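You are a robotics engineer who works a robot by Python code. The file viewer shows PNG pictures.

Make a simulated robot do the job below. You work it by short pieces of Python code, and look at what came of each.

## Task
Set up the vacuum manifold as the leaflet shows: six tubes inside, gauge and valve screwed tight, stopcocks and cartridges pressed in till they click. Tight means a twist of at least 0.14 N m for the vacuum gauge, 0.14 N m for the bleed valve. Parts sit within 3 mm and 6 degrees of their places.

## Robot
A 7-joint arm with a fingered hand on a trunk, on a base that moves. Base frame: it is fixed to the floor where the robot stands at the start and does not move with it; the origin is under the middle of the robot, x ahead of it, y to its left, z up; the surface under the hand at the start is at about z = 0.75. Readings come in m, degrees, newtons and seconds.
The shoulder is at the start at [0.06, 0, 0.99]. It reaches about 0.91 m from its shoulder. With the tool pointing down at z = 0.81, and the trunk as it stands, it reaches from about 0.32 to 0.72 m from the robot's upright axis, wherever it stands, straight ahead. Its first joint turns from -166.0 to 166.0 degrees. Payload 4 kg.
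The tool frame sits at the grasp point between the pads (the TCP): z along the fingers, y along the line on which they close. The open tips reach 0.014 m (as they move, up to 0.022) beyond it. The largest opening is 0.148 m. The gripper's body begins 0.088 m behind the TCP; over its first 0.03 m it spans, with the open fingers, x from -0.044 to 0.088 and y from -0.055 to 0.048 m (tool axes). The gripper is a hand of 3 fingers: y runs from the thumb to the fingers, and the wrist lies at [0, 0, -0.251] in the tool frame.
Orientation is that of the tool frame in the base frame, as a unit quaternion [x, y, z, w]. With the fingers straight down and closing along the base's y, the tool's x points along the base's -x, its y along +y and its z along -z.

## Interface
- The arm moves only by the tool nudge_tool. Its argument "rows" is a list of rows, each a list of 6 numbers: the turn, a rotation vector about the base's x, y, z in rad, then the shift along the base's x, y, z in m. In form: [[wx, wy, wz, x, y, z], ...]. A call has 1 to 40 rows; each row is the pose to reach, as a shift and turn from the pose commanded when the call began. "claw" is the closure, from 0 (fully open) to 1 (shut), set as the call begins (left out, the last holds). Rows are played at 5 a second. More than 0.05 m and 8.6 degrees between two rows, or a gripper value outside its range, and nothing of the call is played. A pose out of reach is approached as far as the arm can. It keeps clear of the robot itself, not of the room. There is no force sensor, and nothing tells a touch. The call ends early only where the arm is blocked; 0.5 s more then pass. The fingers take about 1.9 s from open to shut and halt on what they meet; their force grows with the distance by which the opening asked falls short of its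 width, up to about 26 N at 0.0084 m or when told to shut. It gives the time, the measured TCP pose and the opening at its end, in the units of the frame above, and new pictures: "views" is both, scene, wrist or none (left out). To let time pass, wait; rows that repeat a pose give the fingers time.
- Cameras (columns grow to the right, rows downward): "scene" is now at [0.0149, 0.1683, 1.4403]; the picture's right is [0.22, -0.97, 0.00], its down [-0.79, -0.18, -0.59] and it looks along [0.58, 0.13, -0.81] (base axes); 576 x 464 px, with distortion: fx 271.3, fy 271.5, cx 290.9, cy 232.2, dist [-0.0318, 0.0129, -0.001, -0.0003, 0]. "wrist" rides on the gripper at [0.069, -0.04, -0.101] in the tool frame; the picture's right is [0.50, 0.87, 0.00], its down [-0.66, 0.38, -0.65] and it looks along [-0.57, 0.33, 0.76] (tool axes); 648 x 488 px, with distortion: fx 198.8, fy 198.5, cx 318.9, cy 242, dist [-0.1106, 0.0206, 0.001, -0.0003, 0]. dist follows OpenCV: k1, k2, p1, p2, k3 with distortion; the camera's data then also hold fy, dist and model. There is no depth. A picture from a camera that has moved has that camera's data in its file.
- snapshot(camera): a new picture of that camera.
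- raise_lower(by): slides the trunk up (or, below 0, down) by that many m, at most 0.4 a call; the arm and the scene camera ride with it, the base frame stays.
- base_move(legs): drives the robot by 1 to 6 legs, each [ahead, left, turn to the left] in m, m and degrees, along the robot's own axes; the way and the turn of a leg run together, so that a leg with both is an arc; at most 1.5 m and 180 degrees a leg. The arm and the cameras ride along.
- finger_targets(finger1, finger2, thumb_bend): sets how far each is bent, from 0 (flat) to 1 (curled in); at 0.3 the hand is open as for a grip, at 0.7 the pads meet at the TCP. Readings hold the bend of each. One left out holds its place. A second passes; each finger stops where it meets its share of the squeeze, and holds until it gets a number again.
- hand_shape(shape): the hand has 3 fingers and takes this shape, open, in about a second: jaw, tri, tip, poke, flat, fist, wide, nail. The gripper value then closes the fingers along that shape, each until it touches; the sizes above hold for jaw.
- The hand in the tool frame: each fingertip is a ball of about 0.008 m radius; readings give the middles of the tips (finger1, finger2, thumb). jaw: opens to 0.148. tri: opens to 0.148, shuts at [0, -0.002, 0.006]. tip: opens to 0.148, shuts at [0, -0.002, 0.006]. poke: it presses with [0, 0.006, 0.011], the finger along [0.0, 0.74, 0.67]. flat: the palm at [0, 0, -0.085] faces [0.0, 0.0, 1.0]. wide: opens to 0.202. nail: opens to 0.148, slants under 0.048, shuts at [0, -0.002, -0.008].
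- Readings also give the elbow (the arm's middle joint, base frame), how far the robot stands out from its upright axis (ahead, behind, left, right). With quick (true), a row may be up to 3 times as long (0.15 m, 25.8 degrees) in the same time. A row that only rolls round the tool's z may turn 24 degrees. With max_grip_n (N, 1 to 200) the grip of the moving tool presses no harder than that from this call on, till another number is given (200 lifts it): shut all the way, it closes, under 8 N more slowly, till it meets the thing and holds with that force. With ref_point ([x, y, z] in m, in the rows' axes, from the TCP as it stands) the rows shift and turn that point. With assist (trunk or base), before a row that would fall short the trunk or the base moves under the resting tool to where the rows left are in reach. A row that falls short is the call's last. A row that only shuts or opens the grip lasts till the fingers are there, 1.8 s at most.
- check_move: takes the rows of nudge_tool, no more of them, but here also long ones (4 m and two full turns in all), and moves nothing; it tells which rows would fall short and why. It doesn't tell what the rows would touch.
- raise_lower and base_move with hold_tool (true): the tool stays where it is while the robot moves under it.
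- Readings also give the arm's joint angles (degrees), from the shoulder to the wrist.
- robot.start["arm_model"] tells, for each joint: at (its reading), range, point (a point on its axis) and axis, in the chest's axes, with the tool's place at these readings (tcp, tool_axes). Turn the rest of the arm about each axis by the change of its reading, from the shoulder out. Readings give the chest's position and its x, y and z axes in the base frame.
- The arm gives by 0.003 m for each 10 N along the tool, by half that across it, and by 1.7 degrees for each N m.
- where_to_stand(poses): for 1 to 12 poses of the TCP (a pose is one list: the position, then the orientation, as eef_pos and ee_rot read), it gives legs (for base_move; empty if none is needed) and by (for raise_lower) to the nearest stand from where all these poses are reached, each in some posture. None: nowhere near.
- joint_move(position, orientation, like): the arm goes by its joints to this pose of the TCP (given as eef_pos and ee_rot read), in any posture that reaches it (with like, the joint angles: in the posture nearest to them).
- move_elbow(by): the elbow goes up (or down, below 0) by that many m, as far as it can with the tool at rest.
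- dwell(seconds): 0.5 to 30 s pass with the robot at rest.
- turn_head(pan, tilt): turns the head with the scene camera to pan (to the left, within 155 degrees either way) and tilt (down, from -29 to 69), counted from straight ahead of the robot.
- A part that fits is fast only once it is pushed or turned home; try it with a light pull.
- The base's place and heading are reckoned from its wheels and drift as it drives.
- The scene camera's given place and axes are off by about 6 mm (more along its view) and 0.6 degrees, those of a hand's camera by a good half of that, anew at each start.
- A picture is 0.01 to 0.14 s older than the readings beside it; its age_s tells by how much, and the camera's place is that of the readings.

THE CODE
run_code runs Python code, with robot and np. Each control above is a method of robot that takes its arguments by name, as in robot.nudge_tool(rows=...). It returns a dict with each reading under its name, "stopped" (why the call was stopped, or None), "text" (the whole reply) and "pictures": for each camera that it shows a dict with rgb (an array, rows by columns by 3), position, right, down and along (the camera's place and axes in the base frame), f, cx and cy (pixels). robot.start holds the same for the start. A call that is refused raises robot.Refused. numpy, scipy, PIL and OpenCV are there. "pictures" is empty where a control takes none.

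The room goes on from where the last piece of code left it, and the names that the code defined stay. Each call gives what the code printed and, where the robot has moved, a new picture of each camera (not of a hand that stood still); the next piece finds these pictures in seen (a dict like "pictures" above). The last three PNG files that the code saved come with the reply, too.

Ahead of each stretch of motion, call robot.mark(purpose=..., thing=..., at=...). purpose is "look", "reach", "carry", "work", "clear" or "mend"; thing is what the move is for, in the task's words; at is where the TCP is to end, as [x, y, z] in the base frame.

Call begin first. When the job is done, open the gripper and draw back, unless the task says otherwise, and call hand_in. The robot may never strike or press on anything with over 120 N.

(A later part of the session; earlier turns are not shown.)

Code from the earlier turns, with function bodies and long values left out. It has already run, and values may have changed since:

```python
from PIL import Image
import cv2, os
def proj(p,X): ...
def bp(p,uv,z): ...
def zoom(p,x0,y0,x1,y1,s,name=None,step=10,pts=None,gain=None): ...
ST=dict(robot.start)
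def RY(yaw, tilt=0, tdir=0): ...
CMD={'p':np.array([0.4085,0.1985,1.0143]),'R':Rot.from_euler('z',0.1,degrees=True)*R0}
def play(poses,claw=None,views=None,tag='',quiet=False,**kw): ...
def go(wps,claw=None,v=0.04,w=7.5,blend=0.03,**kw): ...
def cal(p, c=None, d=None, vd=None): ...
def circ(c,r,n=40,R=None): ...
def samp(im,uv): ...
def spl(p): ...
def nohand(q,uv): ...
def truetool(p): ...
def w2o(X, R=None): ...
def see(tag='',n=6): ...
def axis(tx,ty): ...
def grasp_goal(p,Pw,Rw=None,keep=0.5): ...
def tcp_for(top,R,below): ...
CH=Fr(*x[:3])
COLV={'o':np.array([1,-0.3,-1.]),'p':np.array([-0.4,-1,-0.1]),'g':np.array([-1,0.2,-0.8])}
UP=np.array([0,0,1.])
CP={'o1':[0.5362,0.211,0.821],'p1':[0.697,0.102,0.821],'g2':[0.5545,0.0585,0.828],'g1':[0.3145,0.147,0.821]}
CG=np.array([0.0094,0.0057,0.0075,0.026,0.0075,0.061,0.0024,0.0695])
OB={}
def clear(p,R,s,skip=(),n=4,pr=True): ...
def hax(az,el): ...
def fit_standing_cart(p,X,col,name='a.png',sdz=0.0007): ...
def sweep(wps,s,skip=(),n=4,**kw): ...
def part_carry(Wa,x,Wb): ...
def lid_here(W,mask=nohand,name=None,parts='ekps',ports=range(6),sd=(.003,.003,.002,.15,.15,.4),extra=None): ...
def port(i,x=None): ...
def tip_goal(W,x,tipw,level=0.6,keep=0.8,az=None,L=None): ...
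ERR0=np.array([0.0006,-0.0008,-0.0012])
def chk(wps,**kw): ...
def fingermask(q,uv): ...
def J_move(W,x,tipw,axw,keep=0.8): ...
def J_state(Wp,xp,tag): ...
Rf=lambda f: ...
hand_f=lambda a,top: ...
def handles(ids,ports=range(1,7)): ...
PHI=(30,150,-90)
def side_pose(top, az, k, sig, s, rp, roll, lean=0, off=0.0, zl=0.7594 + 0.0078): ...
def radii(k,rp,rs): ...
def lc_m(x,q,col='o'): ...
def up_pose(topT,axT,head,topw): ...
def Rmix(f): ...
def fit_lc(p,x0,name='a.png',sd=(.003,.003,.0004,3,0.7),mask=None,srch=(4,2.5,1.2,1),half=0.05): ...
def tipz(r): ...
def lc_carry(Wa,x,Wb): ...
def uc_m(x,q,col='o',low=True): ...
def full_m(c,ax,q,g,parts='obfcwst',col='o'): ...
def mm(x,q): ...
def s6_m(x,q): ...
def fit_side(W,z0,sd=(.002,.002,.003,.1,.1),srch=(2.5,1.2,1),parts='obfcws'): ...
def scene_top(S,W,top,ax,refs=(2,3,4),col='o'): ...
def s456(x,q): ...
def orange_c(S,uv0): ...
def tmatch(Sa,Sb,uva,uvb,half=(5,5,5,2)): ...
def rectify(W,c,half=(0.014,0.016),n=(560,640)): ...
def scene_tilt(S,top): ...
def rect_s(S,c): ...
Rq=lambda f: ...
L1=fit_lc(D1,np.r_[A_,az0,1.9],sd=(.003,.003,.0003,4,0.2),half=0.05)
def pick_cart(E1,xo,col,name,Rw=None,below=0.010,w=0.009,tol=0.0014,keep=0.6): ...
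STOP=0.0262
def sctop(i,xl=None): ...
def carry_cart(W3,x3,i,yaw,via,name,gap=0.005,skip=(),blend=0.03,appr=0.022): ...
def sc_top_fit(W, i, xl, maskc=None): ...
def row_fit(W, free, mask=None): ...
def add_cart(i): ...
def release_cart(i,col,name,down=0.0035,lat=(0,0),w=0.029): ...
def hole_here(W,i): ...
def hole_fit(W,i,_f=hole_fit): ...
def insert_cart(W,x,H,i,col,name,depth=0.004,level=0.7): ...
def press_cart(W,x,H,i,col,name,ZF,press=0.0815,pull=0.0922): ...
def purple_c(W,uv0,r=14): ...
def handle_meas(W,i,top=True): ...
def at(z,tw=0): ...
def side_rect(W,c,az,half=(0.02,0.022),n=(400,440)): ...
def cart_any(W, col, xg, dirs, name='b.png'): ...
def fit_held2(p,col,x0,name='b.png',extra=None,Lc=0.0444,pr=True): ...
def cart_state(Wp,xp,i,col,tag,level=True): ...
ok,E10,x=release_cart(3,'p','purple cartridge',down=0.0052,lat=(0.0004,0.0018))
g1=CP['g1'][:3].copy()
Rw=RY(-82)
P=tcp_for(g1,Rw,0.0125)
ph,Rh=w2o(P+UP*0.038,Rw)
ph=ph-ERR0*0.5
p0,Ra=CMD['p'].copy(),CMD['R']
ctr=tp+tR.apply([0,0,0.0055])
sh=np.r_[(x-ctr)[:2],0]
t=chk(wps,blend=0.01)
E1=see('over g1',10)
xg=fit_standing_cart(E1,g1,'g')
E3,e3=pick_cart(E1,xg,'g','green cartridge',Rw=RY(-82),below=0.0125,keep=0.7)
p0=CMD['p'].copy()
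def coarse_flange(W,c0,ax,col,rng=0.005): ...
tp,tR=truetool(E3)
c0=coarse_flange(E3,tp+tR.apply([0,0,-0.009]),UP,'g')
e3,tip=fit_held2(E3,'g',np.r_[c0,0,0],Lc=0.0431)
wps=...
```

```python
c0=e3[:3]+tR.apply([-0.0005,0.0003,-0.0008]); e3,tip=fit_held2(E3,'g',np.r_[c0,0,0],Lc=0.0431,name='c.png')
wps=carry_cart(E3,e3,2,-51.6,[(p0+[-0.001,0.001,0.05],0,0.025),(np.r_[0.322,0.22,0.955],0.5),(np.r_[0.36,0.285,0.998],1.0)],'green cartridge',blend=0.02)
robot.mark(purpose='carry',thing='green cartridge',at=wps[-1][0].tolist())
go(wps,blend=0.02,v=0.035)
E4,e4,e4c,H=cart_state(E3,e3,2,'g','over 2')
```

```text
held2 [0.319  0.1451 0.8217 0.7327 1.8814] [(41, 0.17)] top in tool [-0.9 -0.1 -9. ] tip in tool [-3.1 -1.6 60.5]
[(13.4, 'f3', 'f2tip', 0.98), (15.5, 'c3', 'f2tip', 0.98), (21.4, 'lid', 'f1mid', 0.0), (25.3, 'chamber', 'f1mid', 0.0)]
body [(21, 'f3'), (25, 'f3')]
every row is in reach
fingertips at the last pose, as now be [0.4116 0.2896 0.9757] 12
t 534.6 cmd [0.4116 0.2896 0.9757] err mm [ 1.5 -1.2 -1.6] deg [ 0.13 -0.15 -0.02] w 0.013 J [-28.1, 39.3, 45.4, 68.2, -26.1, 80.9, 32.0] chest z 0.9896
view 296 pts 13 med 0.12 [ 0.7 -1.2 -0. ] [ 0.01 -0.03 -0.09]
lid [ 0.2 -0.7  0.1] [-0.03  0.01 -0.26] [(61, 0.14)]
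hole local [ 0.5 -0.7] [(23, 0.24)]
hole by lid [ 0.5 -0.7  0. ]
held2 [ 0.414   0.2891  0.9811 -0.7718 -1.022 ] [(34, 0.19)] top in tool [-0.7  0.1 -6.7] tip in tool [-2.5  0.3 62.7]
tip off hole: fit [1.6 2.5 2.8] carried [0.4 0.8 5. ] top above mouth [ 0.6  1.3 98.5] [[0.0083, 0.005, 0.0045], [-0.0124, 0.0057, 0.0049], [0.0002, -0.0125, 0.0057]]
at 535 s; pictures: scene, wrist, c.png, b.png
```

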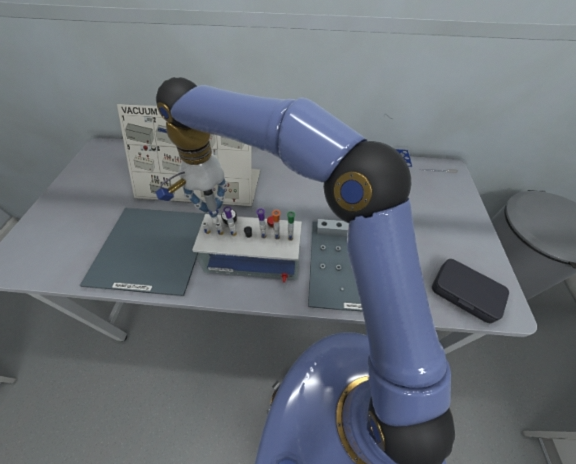

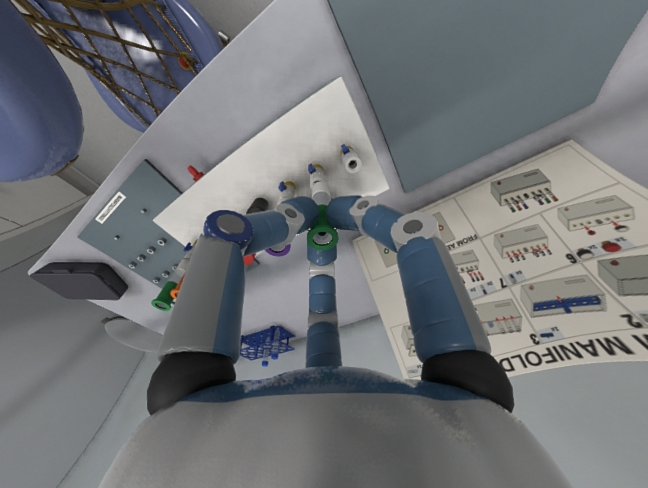

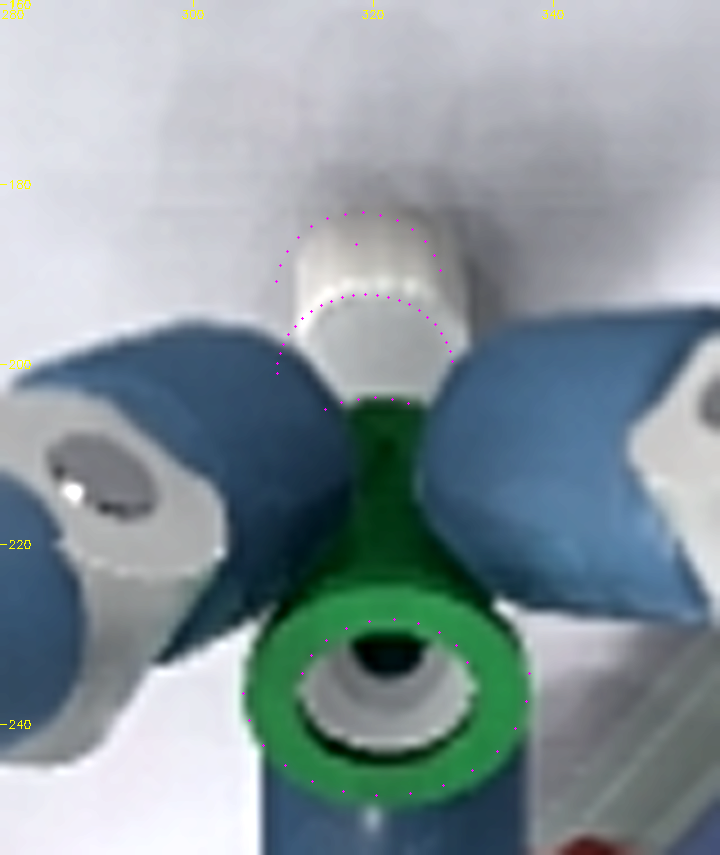

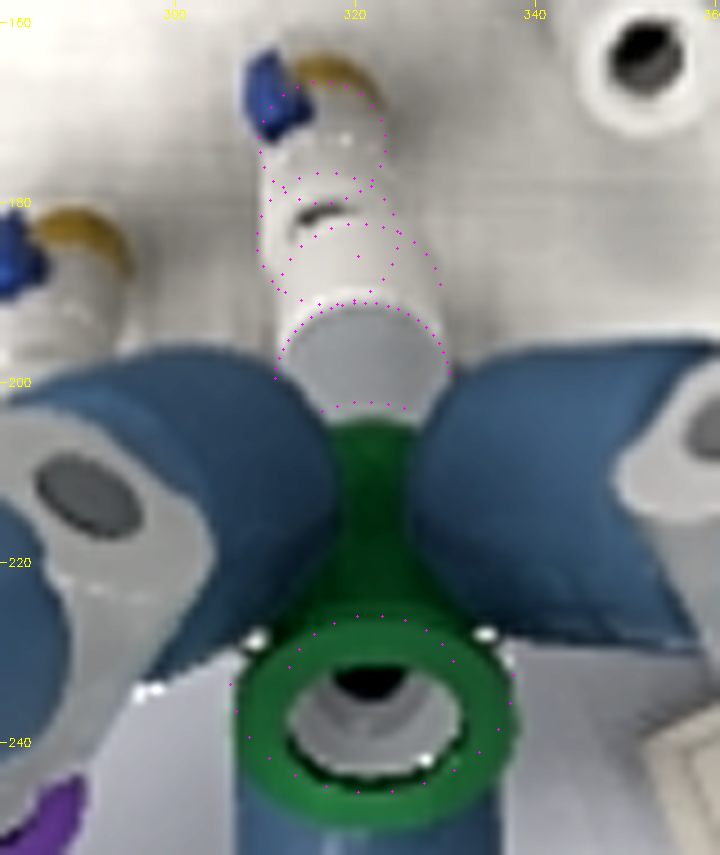

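```python
COLV['g']=np.array([-1,1.6,-0.8])
def ray_at_tool_z(W,uv,zt):
    q=cal(W); tp,tR=truetool(W); X=bp(q,np.array([uv]),q['position'][2]-0.1)[0]; d=X-q['position']; n=tR.apply([0,0,1]); return q['position']+d*((zt-(q['position']-tp)@n)/(d@n))
c0=ray_at_tool_z(E4,[322.5,236.6],-0.0098)
e4,tip=fit_held2(E4,'g',np.r_[c0,0,0],Lc=0.0431,extra=circ(H,0.007,24)); print(((tip-H)*1000).round(1))
c0=ray_at_tool_z(E3,[321.5,236.3],-0.0095); fit_held2(E3,'g',np.r_[c0,0,0],Lc=0.0431,name='c.png');
```

```text
held2 [ 0.415   0.2888  0.9846  2.8072 -2.3212] [(45, 0.11)] top in tool [ -1.5   0.7 -10.2] tip in tool [ 0.7 -1.5 59.2]
[-1.8  3.8  6.4]
held2 [ 0.3191  0.1451  0.8229  0.0507 -0.4432] [(43, 0.16)] top in tool [ -0.9  -0.  -10.1] tip in tool [-0.4 -0.3 59.4]
at 535 s; pictures: b.png, c.png
```

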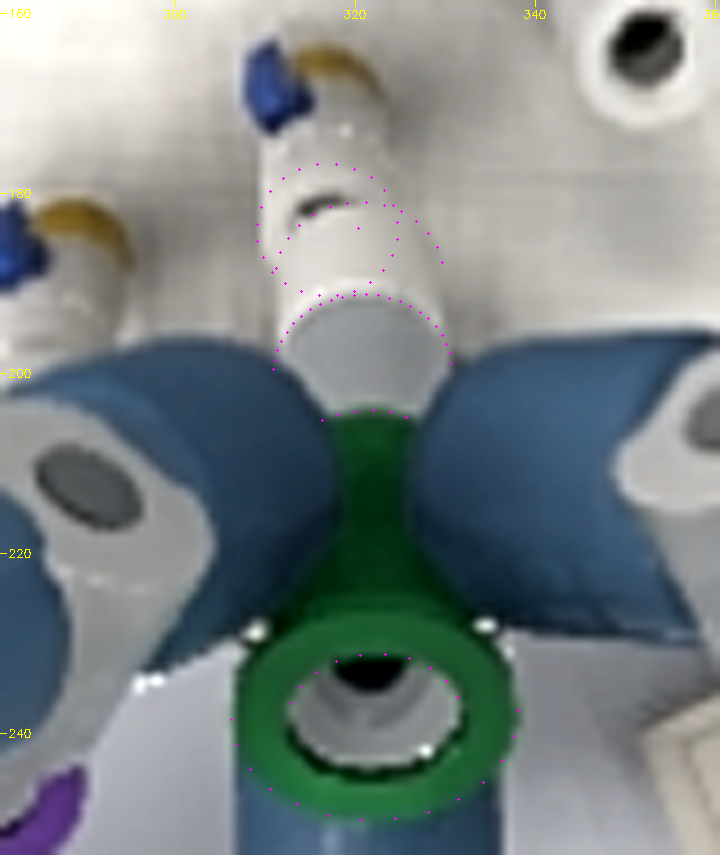

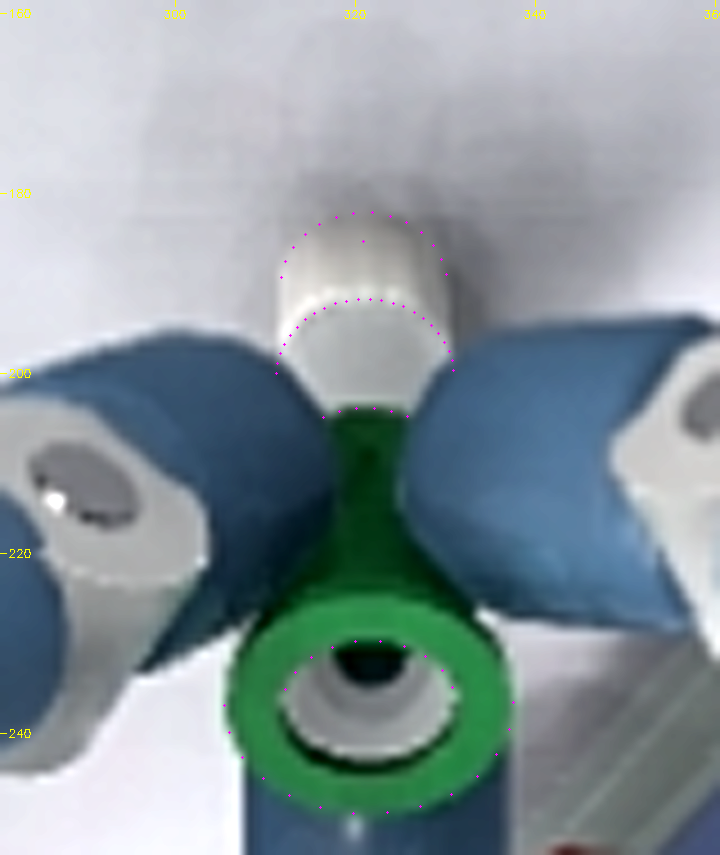

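```python
def cart_state(Wp,xp,i,col,tag,level=True):
    W=see(tag,10); x0=part_carry(Wp,xp,W)
    if level: H=hole_here(W,i)
    else:
        xl=lid_here(W,nohand,None,sd=(.003,.003,.003,.6,.6,.4)); H=sctop(i,xl); print('hole by lid',((H-sctop(i))*1000).round(1))
    c=coarse_flange(W,x0[:3],UP,col,0.003)
    x,tip=fit_held2(W,col,np.r_[c,x0[3:]],extra=np.r_[circ(H,0.007,24),circ(H-UP*STOP,0.007,24)],Lc=0.0431); t0=x0[:3]-axis(x0[3],x0[4])*CG[7]
    print('tip off hole: fit',((tip-H)*1000).round(1),'carried',((t0-H)*1000).round(1),'top above mouth',((x[:3]-H+UP*STOP)*1000).round(1),ST['fingertips']); return W,x,x0,H
ZF=E4['cmd'][0][2]-(e4[2]-port(2)[2])
pc,R=tip_goal(E4,e4,H+UP*0.002,level=0.9,keep=0.85,L=CG[7]); print((pc-CMD['p'])*1000)
robot.mark(purpose='carry',thing='green cartridge',at=(pc-UP*0.005).tolist())
play([(pc+UP*0.003,R),(pc+UP*0.0008,R),(pc-UP*0.0018,R),(pc-UP*0.005,R)])
E5,e5,_,H5=cart_state(E4,e4,2,'g','in stopcock')
Image.fromarray(np.hstack([zoom(W_,298,155,346,255,8,None,20) for W_ in(E4,E5)])).save('a.png')
```

```text
[-0.62109675 -1.56541115 -4.35129183]
t 535.9 cmd [0.411  0.288  0.9663] err mm [ 1.6 -0.5 -0.1] deg [ 0.1  -0.42  0.21] w 0.0129 J [-29.9, 38.9, 44.0, 69.9, -28.5, 80.3, 33.4] chest z 0.9896
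view 297 pts 13 med 0.18 [ 0.5 -1.  -0. ] [ 0.02 -0.03 -0.15]
lid [ 0.3 -0.6  0.2] [ 0.01  0.05 -0.27] [(59, 0.13)]
hole local [ 1.2 -0.3] [(20, 0.16)]
hole by lid [ 0.7 -0.5  0.2]
held2 [ 0.4146  0.2871  0.9775  0.5919 -0.9734] [(47, 0.12)] top in tool [ -1.7   0.6 -10.8] tip in tool [ 1.6 -1.5 58.6]
tip off hole: fit [ 0.   0.1 -0.9] carried [ 0.7 -0.6 -1.5] top above mouth [ 0.8 -1.  94.8] [[0.0083, 0.005, 0.0045], [-0.0124, 0.0057, 0.0049], [0.0002, -0.0125, 0.0057]]
at 536 s; pictures: scene, wrist, b.png, a.png
```

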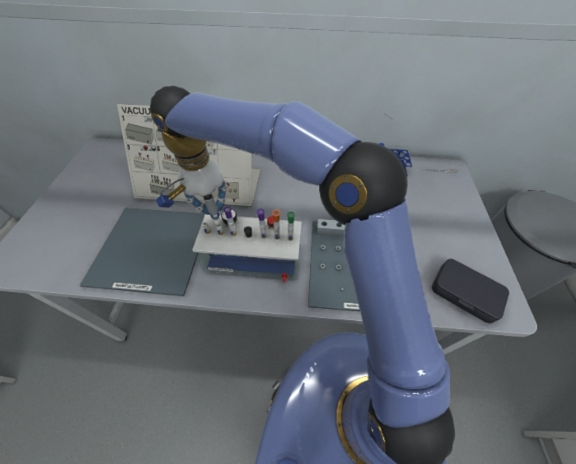

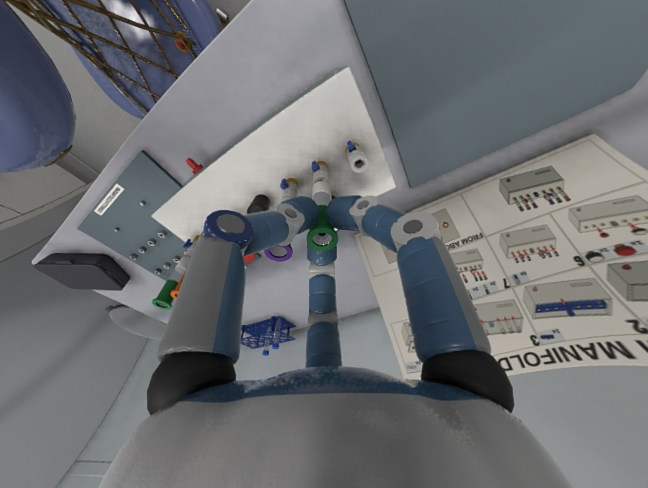

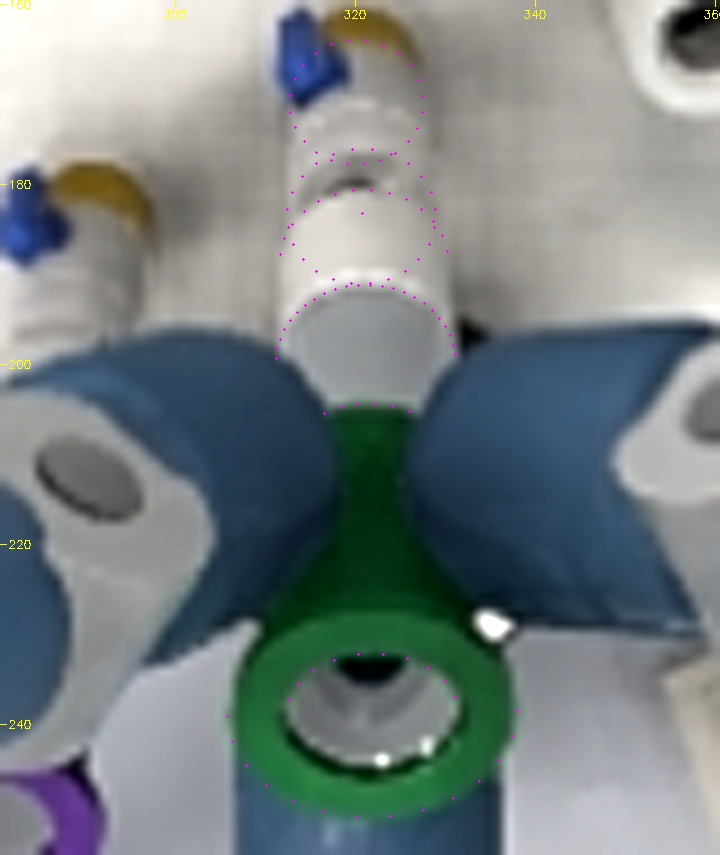

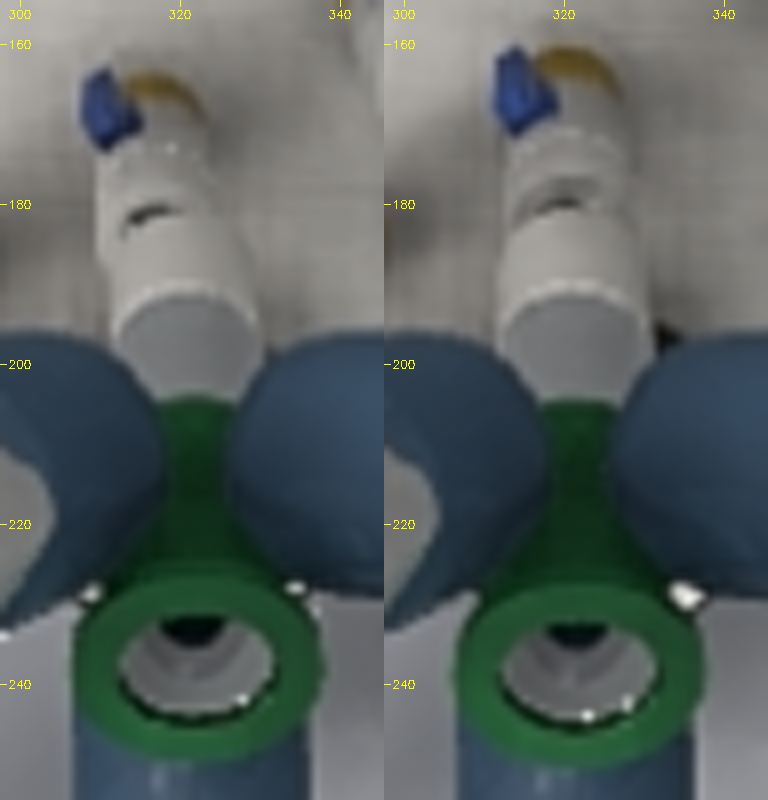

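```python
E8,e8,H8=press_cart(E5,e5,H5,2,'g','green cartridge',ZF,press=0.0815,pull=0.0925)
```

```text
press by 11.0
t 536.9 cmd [0.4106 0.2887 0.9553] err mm [-0.5 -0.9  2.9] deg [ 0.3  -0.52  0.22] w 0.0126 J [-29.9, 39.0, 43.7, 71.0, -28.7, 78.9, 33.9] chest z 0.9897
[[0.0087, 0.0063, 0.0057], [-0.0124, 0.0057, 0.0049], [0.0002, -0.0125, 0.0057]]
t 537.8 cmd [0.4106 0.2887 0.9663] err mm [-0.2 -0.5 -3.8] deg [ 0.3  -0.27  0.22] w 0.0127 J [-30.2, 38.9, 43.7, 70.1, -28.4, 80.0, 33.6] chest z 0.9894
view 299 pts 13 med 0.14 [ 0.6  0.2 -1. ] [ 0.06 -0.05 -0.08]
lid [-0.6 -0.8  2.4] [ 0.52  0.54 -0.18] [(62, 0.19)]
hole by lid [-0.2 -0.8  3. ]
held2 [ 0.4123  0.2889  0.9744 -0.5828  1.1185] [(45, 0.07)] top in tool [ -0.5   0.6 -10.2] tip in tool [-0.2 -1.9 59.2]
tip off hole: fit [ 0.3 -0.1 -7. ] carried [-0.5  1.5 -6.4] top above mouth [-0.4  1.2 88.7] [[0.0101, 0.006, 0.0043], [-0.0124, 0.0057, 0.0049], [0.0002, -0.0125, 0.0057]]
at 538 s; pictures: scene, wrist, b.png, a.png
```

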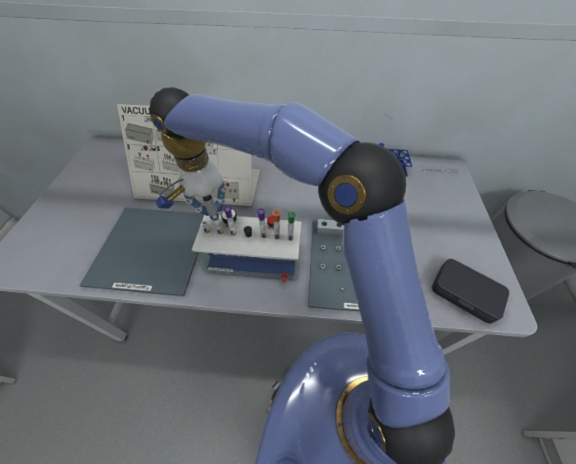

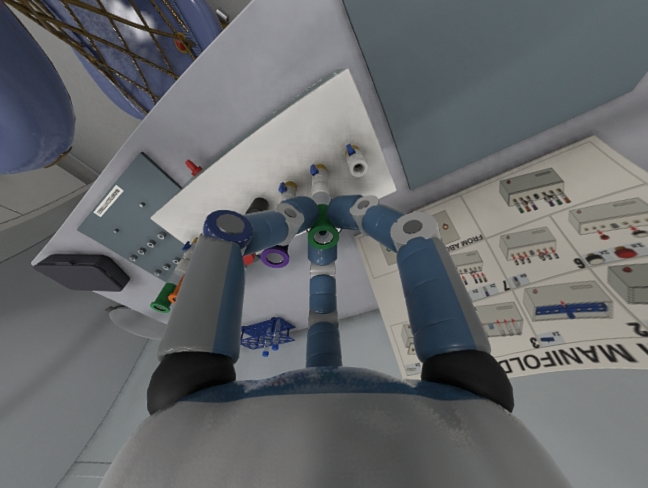

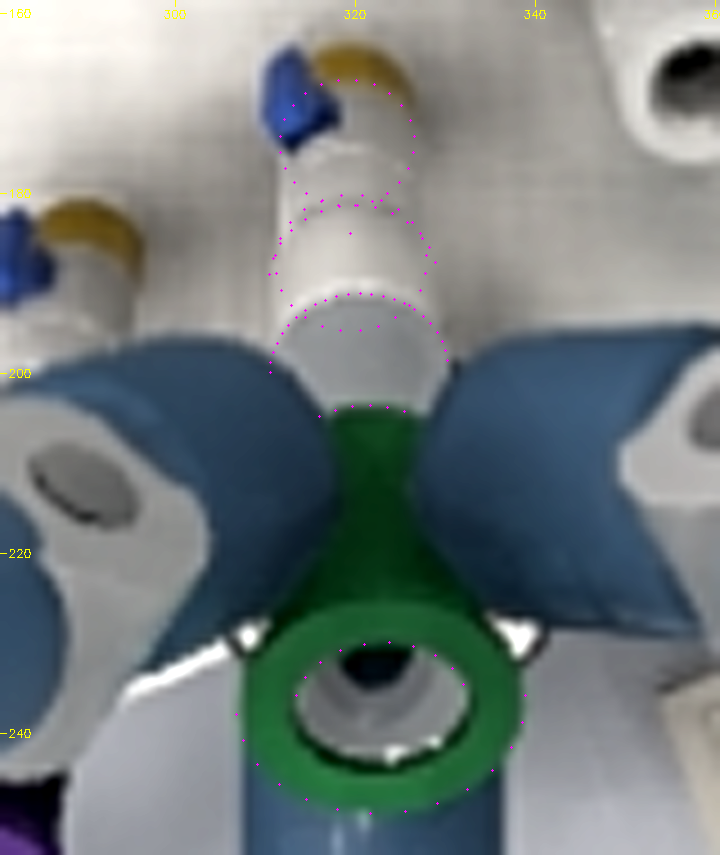

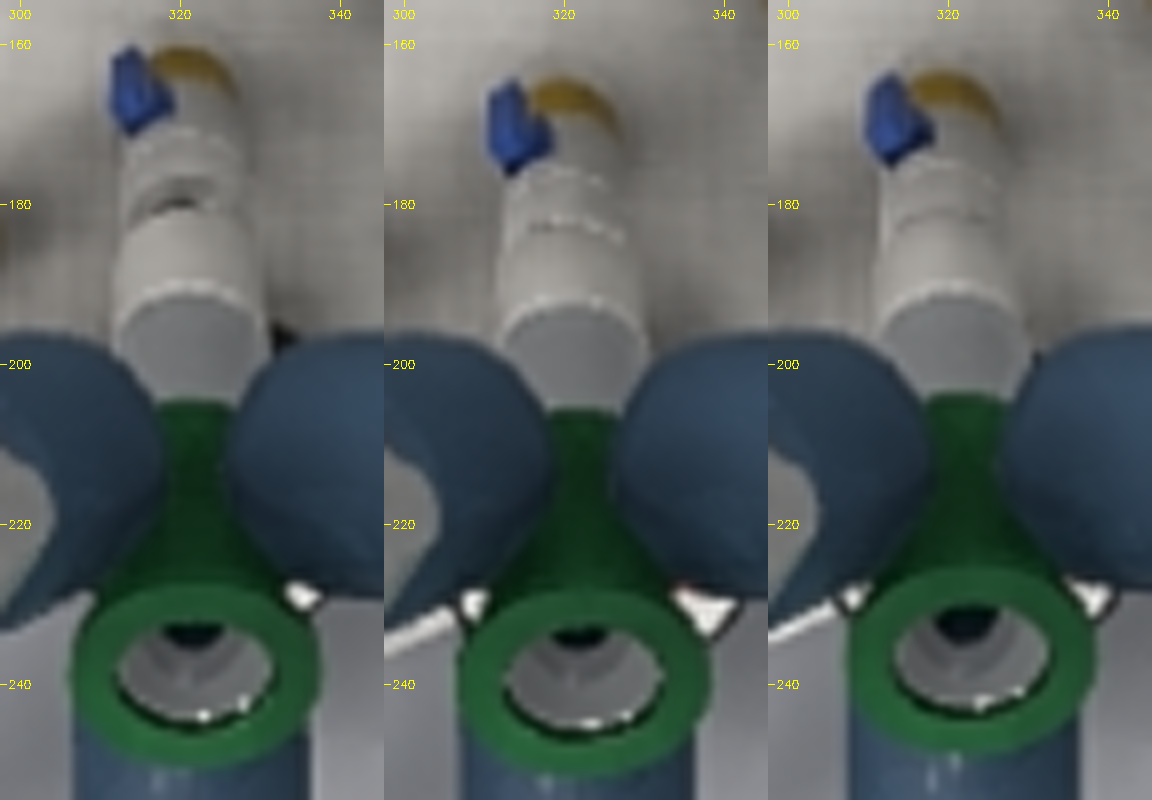

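```python
ok,E10,x=release_cart(2,'g','green cartridge',down=0.0046,lat=(0.0010,0.0006))
OB.pop('bluerack',None)
def rake_pose(ball,faz,lean=3.0,r=0.0825):
    R=RY(faz-150,lean,faz+180); return np.array(ball)-R.apply(hax(30,0)*r+UP*0.006),R
def rake_ball(L,s,g): return np.r_[(L[:3]-hax(L[3],L[4])*s+hax(L[3]-90,0)*(0.0153+g))[:2],0.7514+0.0095]
for s in(0.036,0.038,0.040):
    b=rake_ball(L1,s,0.001); P,R=rake_pose(b,185); print(s,CH.l(b).round(4),P.round(3),clear(P,R,0.0825,pr=False)[:5],[(P+R.apply(hax(a,0)*0.0825+UP*0.006)).round(3) for a in PHI])
b=rake_ball(L1,0.038,0.001); P,R=rake_pose(b+hax(8.45,0)*0.008+UP*0.034,185); ph,Rh=w2o(P,R); ph=ph-ERR0*0.5; p0,Ra=CMD['p'].copy(),CMD['R']
tp,tR=truetool(E10); sh=np.r_[(x-tp-tR.apply([0,0,0.0055]))[:2],0]
wps=[(p0+sh+UP*0.008,Ra,0.012),(p0+sh+UP*0.05,Ra,0.02),(np.r_[0.50,0.215,1.015],RY(-20)),(np.r_[0.60,0.165,0.98],RY(20,2,5)),(ph+[0.008,-0.008,0.09],Rh),(ph,Rh,0.02)]
for s_ in(0.022,0.05,0.0825): sweep(wps if s_<0.06 else wps[2:],s_,n=4,blend=0.012,**({} if s_<0.06 else dict(start=wps[1][:2])))
print(chk(wps,blend=0.012)[:40])
```

```text
let go [[0.0197, 0.0115, 0.0058], [-0.0189, 0.0115, 0.0067], [-0.0004, -0.0226, 0.0055]] 0.0225
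view 300 pts 13 med 0.16 [ 0.6 -1.  -0. ] [-0.   -0.01 -0.12]
lid [ 0.2 -0.1  0.5] [ 0.23 -0.13 -0.28] [(69, 0.13)]
cart [0.4143 0.2888 0.9715] [(70, 0.13)] in tool [ -1.1   0.9 -11.6] err [ 1.7 -0.9 -1.8]
True top above mouth [ 0.8  0.3 88.1]
0.036 [ 0.0701 -0.0405  0.7609] [0.582 0.192 0.771] [(-0.6, 'orange2', 'f1tip'), (1.1, 'chamber', 'f1tip'), (1.6, 'table', 'f1tip'), (9.1, 'leaflet', 'f2tip'), (21.7, 'lid', 'cam')] [array([0.5  , 0.185, 0.761]), array([0.617, 0.267, 0.767]), array([0.63 , 0.124, 0.767])]
0.038 [ 0.0711 -0.0387  0.7609] [0.583 0.194 0.771] [(-0.6, 'orange2', 'f1tip'), (1.6, 'table', 'f1tip'), (2.1, 'chamber', 'f1tip'), (7.2, 'leaflet', 'f2tip'), (22.6, 'lid', 'cam')] [array([0.501, 0.187, 0.761]), array([0.618, 0.269, 0.767]), array([0.63 , 0.126, 0.767])]
0.04 [ 0.0721 -0.037   0.7609] [0.584 0.196 0.771] [(-0.6, 'orange2', 'f1tip'), (1.6, 'table', 'f1tip'), (3.1, 'chamber', 'f1tip'), (5.2, 'leaflet', 'f2tip'), (23.6, 'lid', 'cam')] [array([0.502, 0.189, 0.761]), array([0.619, 0.271, 0.767]), array([0.631, 0.128, 0.767])]
[(3.1, 'f2', 'f2tip', 0.0), (5.1, 'c2', 'f2tip', 0.0), (13.5, 'f3', 'f2tip', 0.0), (15.5, 'c3', 'f2tip', 0.0)]
[(22.1, 'chamber', 'f1mid', 0.98), (25.4, 'lid', 'f1mid', 0.97), (26.0, 'orange2', 'f1tip', 0.98), (26.2, 'f3', 'f2tip', 0.0)]
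[(9.9, 'chamber', 'f1tip', 0.98), (13.4, 'leaflet', 'f2tip', 0.98), (16.2, 'lid', 'f1tip', 0.95), (20.5, 'orange2', 'f1tip', 0.98)]
every row is in reach
fingertips at the
at 540 s; pictures: scene, wrist, c.png
```

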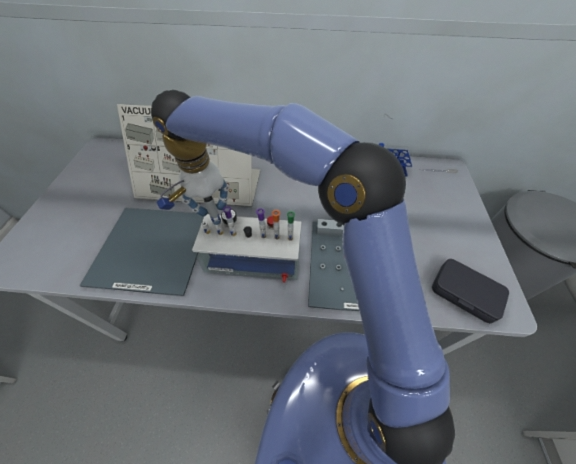

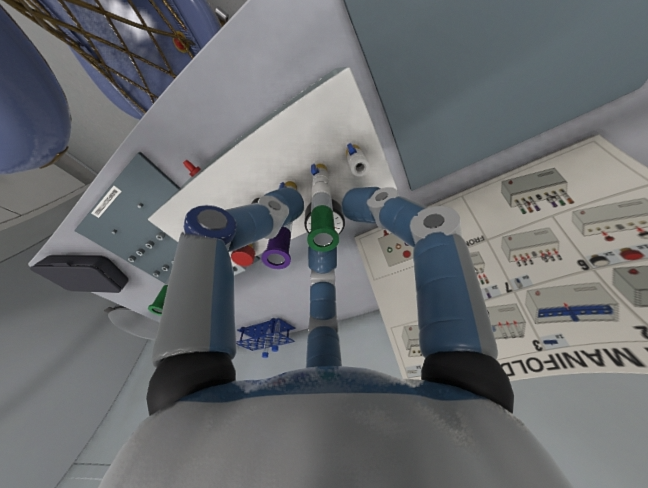

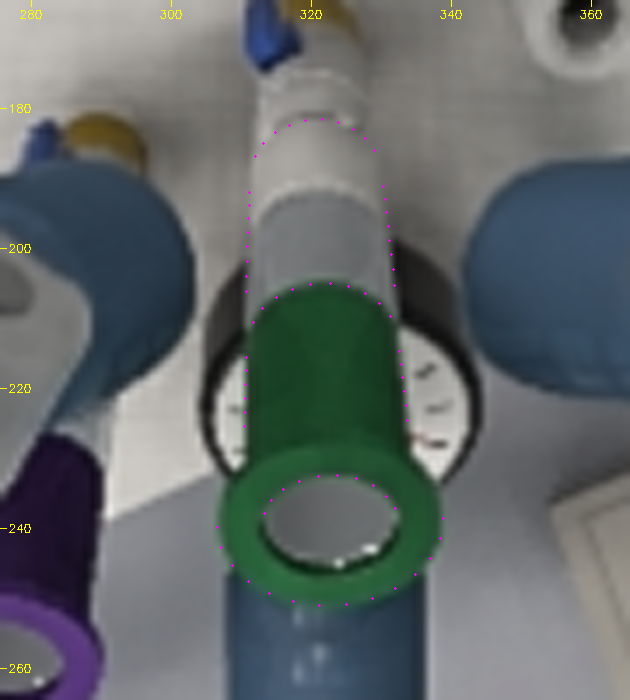

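```python
FAZ=176
b=rake_ball(L1,0.038,0.001); P,R=rake_pose(b,FAZ); print(clear(P,R,0.0825,pr=False)[:5])
P,R=rake_pose(b+hax(8.45,0)*0.008+UP*0.034,FAZ); ph,Rh=w2o(P,R); ph=ph-ERR0*0.5
wps=[(p0+sh+UP*0.008,Ra,0.012),(p0+sh+UP*0.05,Ra,0.02),(np.r_[0.50,0.21,1.015],RY(-22)),(np.r_[0.60,0.165,0.98],RY(14,2,0)),(ph+[0.008,-0.006,0.09],Rh),(ph,Rh,0.02)]
sweep(wps[2:],0.0825,n=4,blend=0.012,start=wps[1][:2]); t=chk(wps,blend=0.012); print(t[:40]); assert t.startswith('every') and ok
robot.mark(purpose='mend',thing='orange cartridge (fallen)',at=ph.tolist())
go(wps,blend=0.012,claw=0.0)
F1=see('rake hover',10); print(ST['fingertips']); L2=fit_lc(F1,L1,sd=(.003,.003,.0003,3,0.2),mask=fingermask)
Image.fromarray(cv2.resize(F1['rgb'],None,fx=2,fy=2,interpolation=cv2.INTER_CUBIC)).save('w.png')
```

```text
[(-0.6, 'orange2', 'f1tip'), (1.6, 'table', 'f1tip'), (2.1, 'chamber', 'f1tip'), (10.6, 'lid', 'cam'), (26.4, 'leaflet', 'f2tip')]
[(9.9, 'chamber', 'f1tip', 0.98), (16.3, 'lid', 'f1tip', 0.95), (20.5, 'orange2', 'f1tip', 0.98), (26.3, 'f4', 'thtip', 0.19)]
every row is in reach
fingertips at the 
t 544.8 cmd [0.59   0.1809 0.8058] err mm [ 0.1 -0.9 -2.2] deg [0.58 0.37 0.31] w 0.1481 J [-9.5, 60.9, 50.4, 66.9, -47.6, 69.5, -57.5] chest z 0.9901
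view 301 pts 9 med 0.11 [ 0.3 -0.6 -0.1] [-0.01  0.   -0.04]
[[0.0708, 0.0403, 0.0064], [-0.0708, 0.0416, 0.0061], [0.0002, -0.0813, 0.0061]]
lc [0.5034 0.1458 0.7606] [249.1   2. ] [(42, 0.15)] sd [0.1  0.1  0.25 0.15 0.19] top in tool [96.9  7.5 38.1] axis [ 0.731 -0.68  -0.058] err [ 1.1 -0.8 -2.7]
at 545 s; pictures: scene, wrist, a.png, w.png
```

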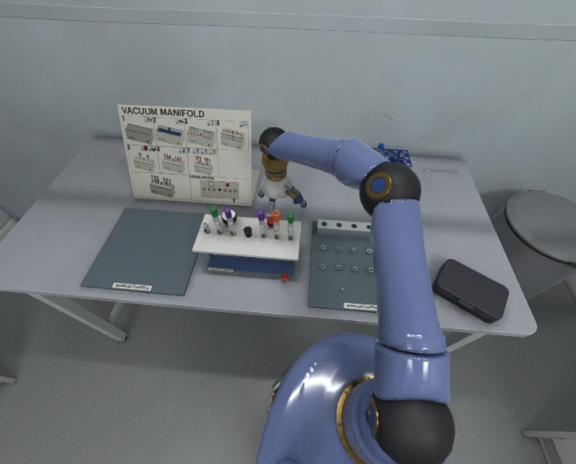

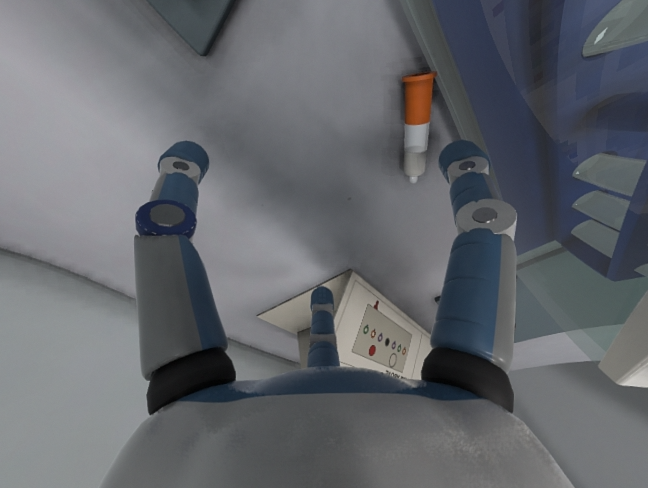

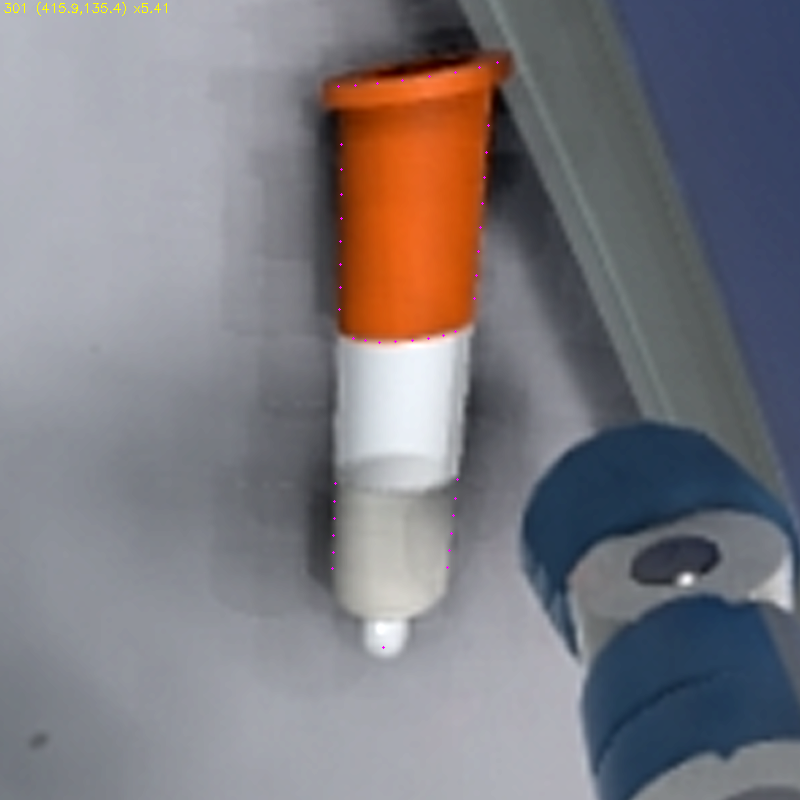

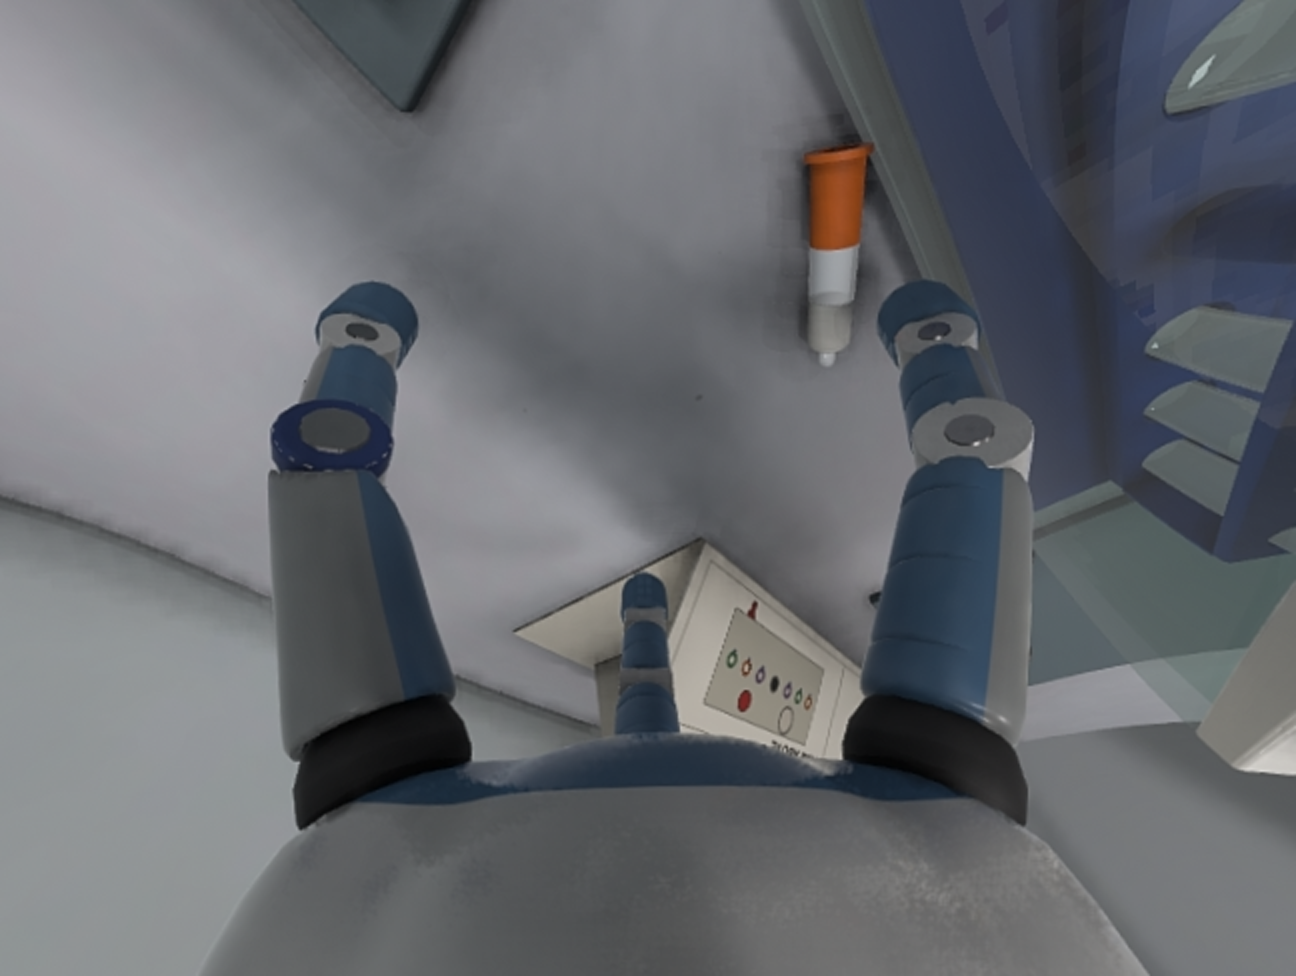

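```python
q=cal(F1); print('wall foot',CH.l(bp(q,np.array([[404,10.],[424,62],[447,118]]),0.7514)).round(4), CH.l(L2[:3]))
b=rake_ball(L2,0.0395,0.0015); b[2]=0.7514+0.0092; P,R=rake_pose(b,FAZ,r=0.0817); print(CH.l(b))
pc,Rc_=grasp_goal(F1,P,R,keep=0.6); print((pc-CMD['p'])*1000)
robot.mark(purpose='mend',thing='orange cartridge (fallen)',at=pc.tolist())
go([(pc+UP*0.02+hax(8,0)*0.001,Rc_),(pc,Rc_,0.007)],v=0.012,blend=0.004)
F2=see('rake down',8); tp,tR=truetool(F2); bl=tp+tR.apply(ST['fingertips'][0]); print(ST['fingertips'],'ball',((bl-b)*1000).round(1),CH.l(bl)); L3=fit_lc(F2,L2,sd=(.003,.003,.0003,4,0.2),mask=fingermask)
```

```text
wall foot [[ 0.058  -0.108   0.7514]
 [ 0.0597 -0.0807  0.7514]
 [ 0.0611 -0.0424  0.7514]] [ 0.0673738  -0.07949037  0.76063332]
[ 0.07209553 -0.03684971  0.7606    ]
[ -8.36650161   0.98991185 -33.31624599]
t 546.1 cmd [0.5816 0.1819 0.7725] err mm [-0.1 -0.5 -1.9] deg [0.28 0.26 0.23] w 0.1481 J [-10.5, 62.3, 48.2, 69.8, -49.1, 65.7, -54.5] chest z 0.9901
view 302 pts 1 med 0.18 [-0.4 -1.   0.3] [-0.01 -0.01 -0.02]
[[0.0708, 0.0403, 0.0064], [-0.0708, 0.0416, 0.0061], [0.0002, -0.0813, 0.0061]] ball [ 1.   0.6 -1.6] [ 0.07318661 -0.03637917  0.75903596]
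lc [0.5032 0.1462 0.7604] [249.3   2.1] [(44, 0.11)] sd [0.08 0.08 0.21 0.12 0.18] top in tool [89.2  1.3  5.3] axis [ 0.725 -0.687 -0.05 ] err [ 1.4  0.6 -2.6]
at 546 s; pictures: scene, wrist, a.png
```

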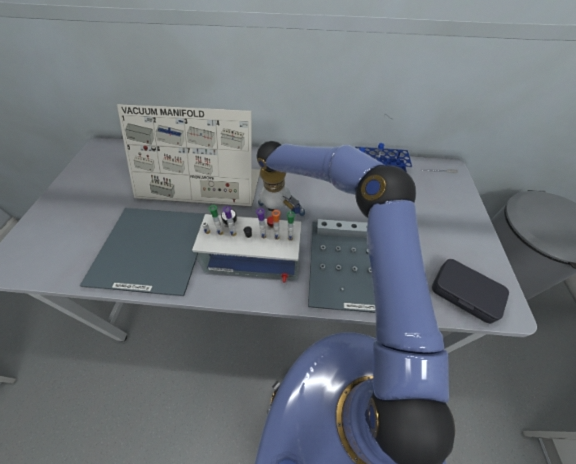

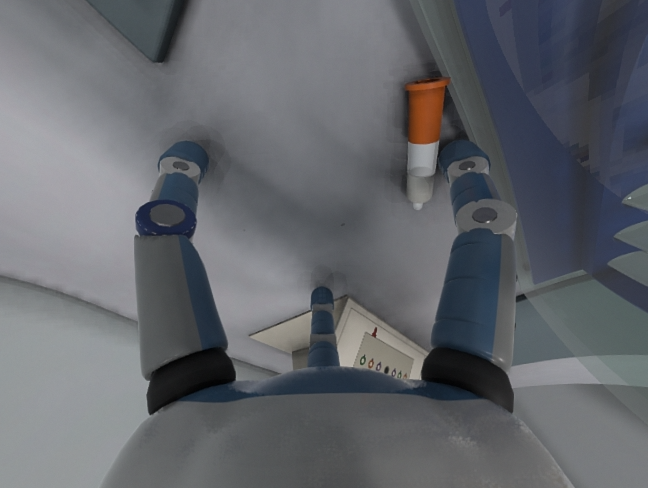

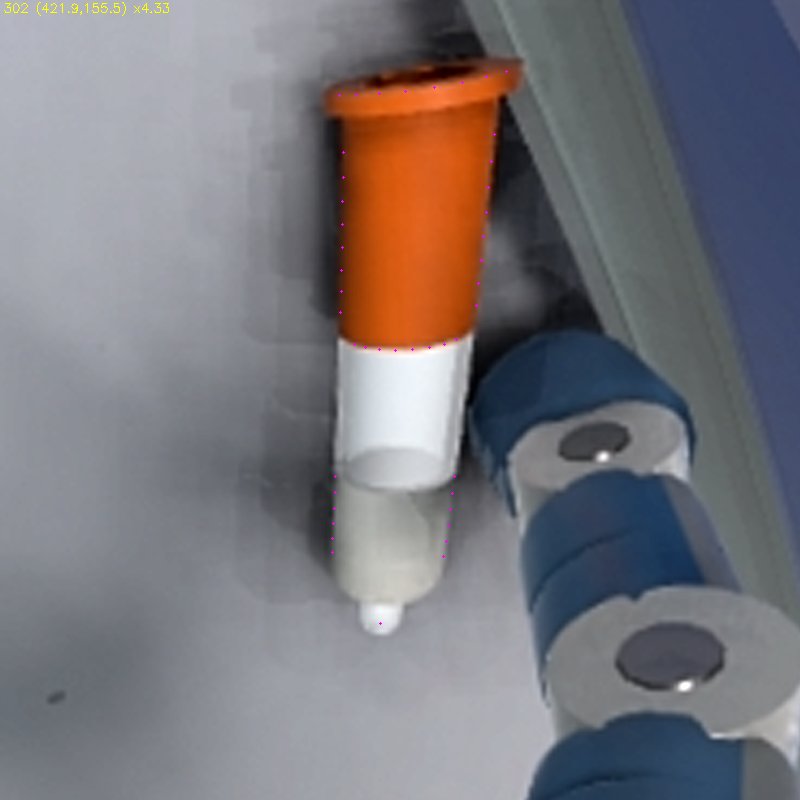

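```python
def find_lying(W,near,rad=0.07):
    q=cal(W); im=W['rgb'].astype(float); m=((im[...,0]>1.6*im[...,1])&(im[...,1]>1.2*im[...,2])&(im[...,0]>50)).astype(np.uint8); n,l,stt,cen=cv2.connectedComponentsWithStats(m); best=None
    for i in range(1,n):
        X=bp(q,cen[i][None],0.7605)[0]
        if np.linalg.norm(X[:2]-near[:2])<rad and (best is None or stt[i,4]>best[0]): best=(stt[i,4],i,X)
    V,U=np.where(l==best[1]); Xo=bp(q,np.c_[U,V].astype(float),0.7605); c=Xo.mean(0); sp=spl(W); bs=None
    for az in np.arange(0,360,3.):
        x=np.r_[c[:2]+hax(az,0)[:2]*0.0125,0.7609,az,1.9]; X,X2,I_,col=lc_m(x,q); uv=proj(q,X); t=proj(q,X2)-uv; t/=np.linalg.norm(t,axis=1,keepdims=True); nn=np.c_[t[:,1],-t[:,0]]
        pin=samp(sp,proj(q,np.array([x[:3]-hax(az,1.9)*s for s in(0.031,0.035,0.039)])))
        s=np.sqrt(np.linalg.norm(samp(sp,uv+1.5*nn)-samp(sp,uv-1.5*nn),axis=1)).mean()+pin.min(1).mean()/40
        if bs is None or s>bs[0]: bs=(s,x)
    return fit_lc(W,bs[1],sd=(.003,.003,.0003,4,0.2),mask=fingermask)
p0,R=CMD['p'].copy(),CMD['R']; d=hax(-49,0)
robot.mark(purpose='mend',thing='orange cartridge (fallen)',at=(p0+d*0.022).tolist())
play([(p0+d*s+UP*0.001,R) for s in(0.003,0.008,0.013,0.018,0.022)])
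F3=see('raked 1',8); L4=find_lying(F3,L3); tp,tR=truetool(F3); bl=tp+tR.apply(ST['fingertips'][0]); a=hax(L4[3],0); print('flange local',CH.l(L4[:3]).round(4),'contact s',((L4[:3]-bl)@a).round(4),'lateral',((bl-L4[:3])@hax(L4[3]-90,0)).round(4),bl[2],ST['fingertips'])
```

```text
t 547.3 cmd [0.596  0.1653 0.7735] err mm [0.9 0.6 0.3] deg [0.39 0.29 0.34] w 0.1481 J [-8.6, 62.4, 48.2, 68.8, -48.7, 66.1, -57.2] chest z 0.9901
view 303 pts 2 med 0.25 [ 0.6 -0.3 -0. ] [-0.01 -0.01 -0.04]
lc [0.5225 0.1382 0.7609] [254.5   1.9] [(40, 0.1)] sd [0.08 0.11 0.23 0.12 0.18] top in tool [81.6  7.5  8.7] axis [ 0.661 -0.75  -0.041] err [1.8 0.3 0.2]
flange local [ 0.0851 -0.0899  0.7609] contact s 0.0317 lateral 0.0138 0.7627470387514528 [[0.0708, 0.0403, 0.0064], [-0.0708, 0.0416, 0.0061], [0.0002, -0.0813, 0.0061]]
at 547 s; pictures: scene, wrist, a.png
```

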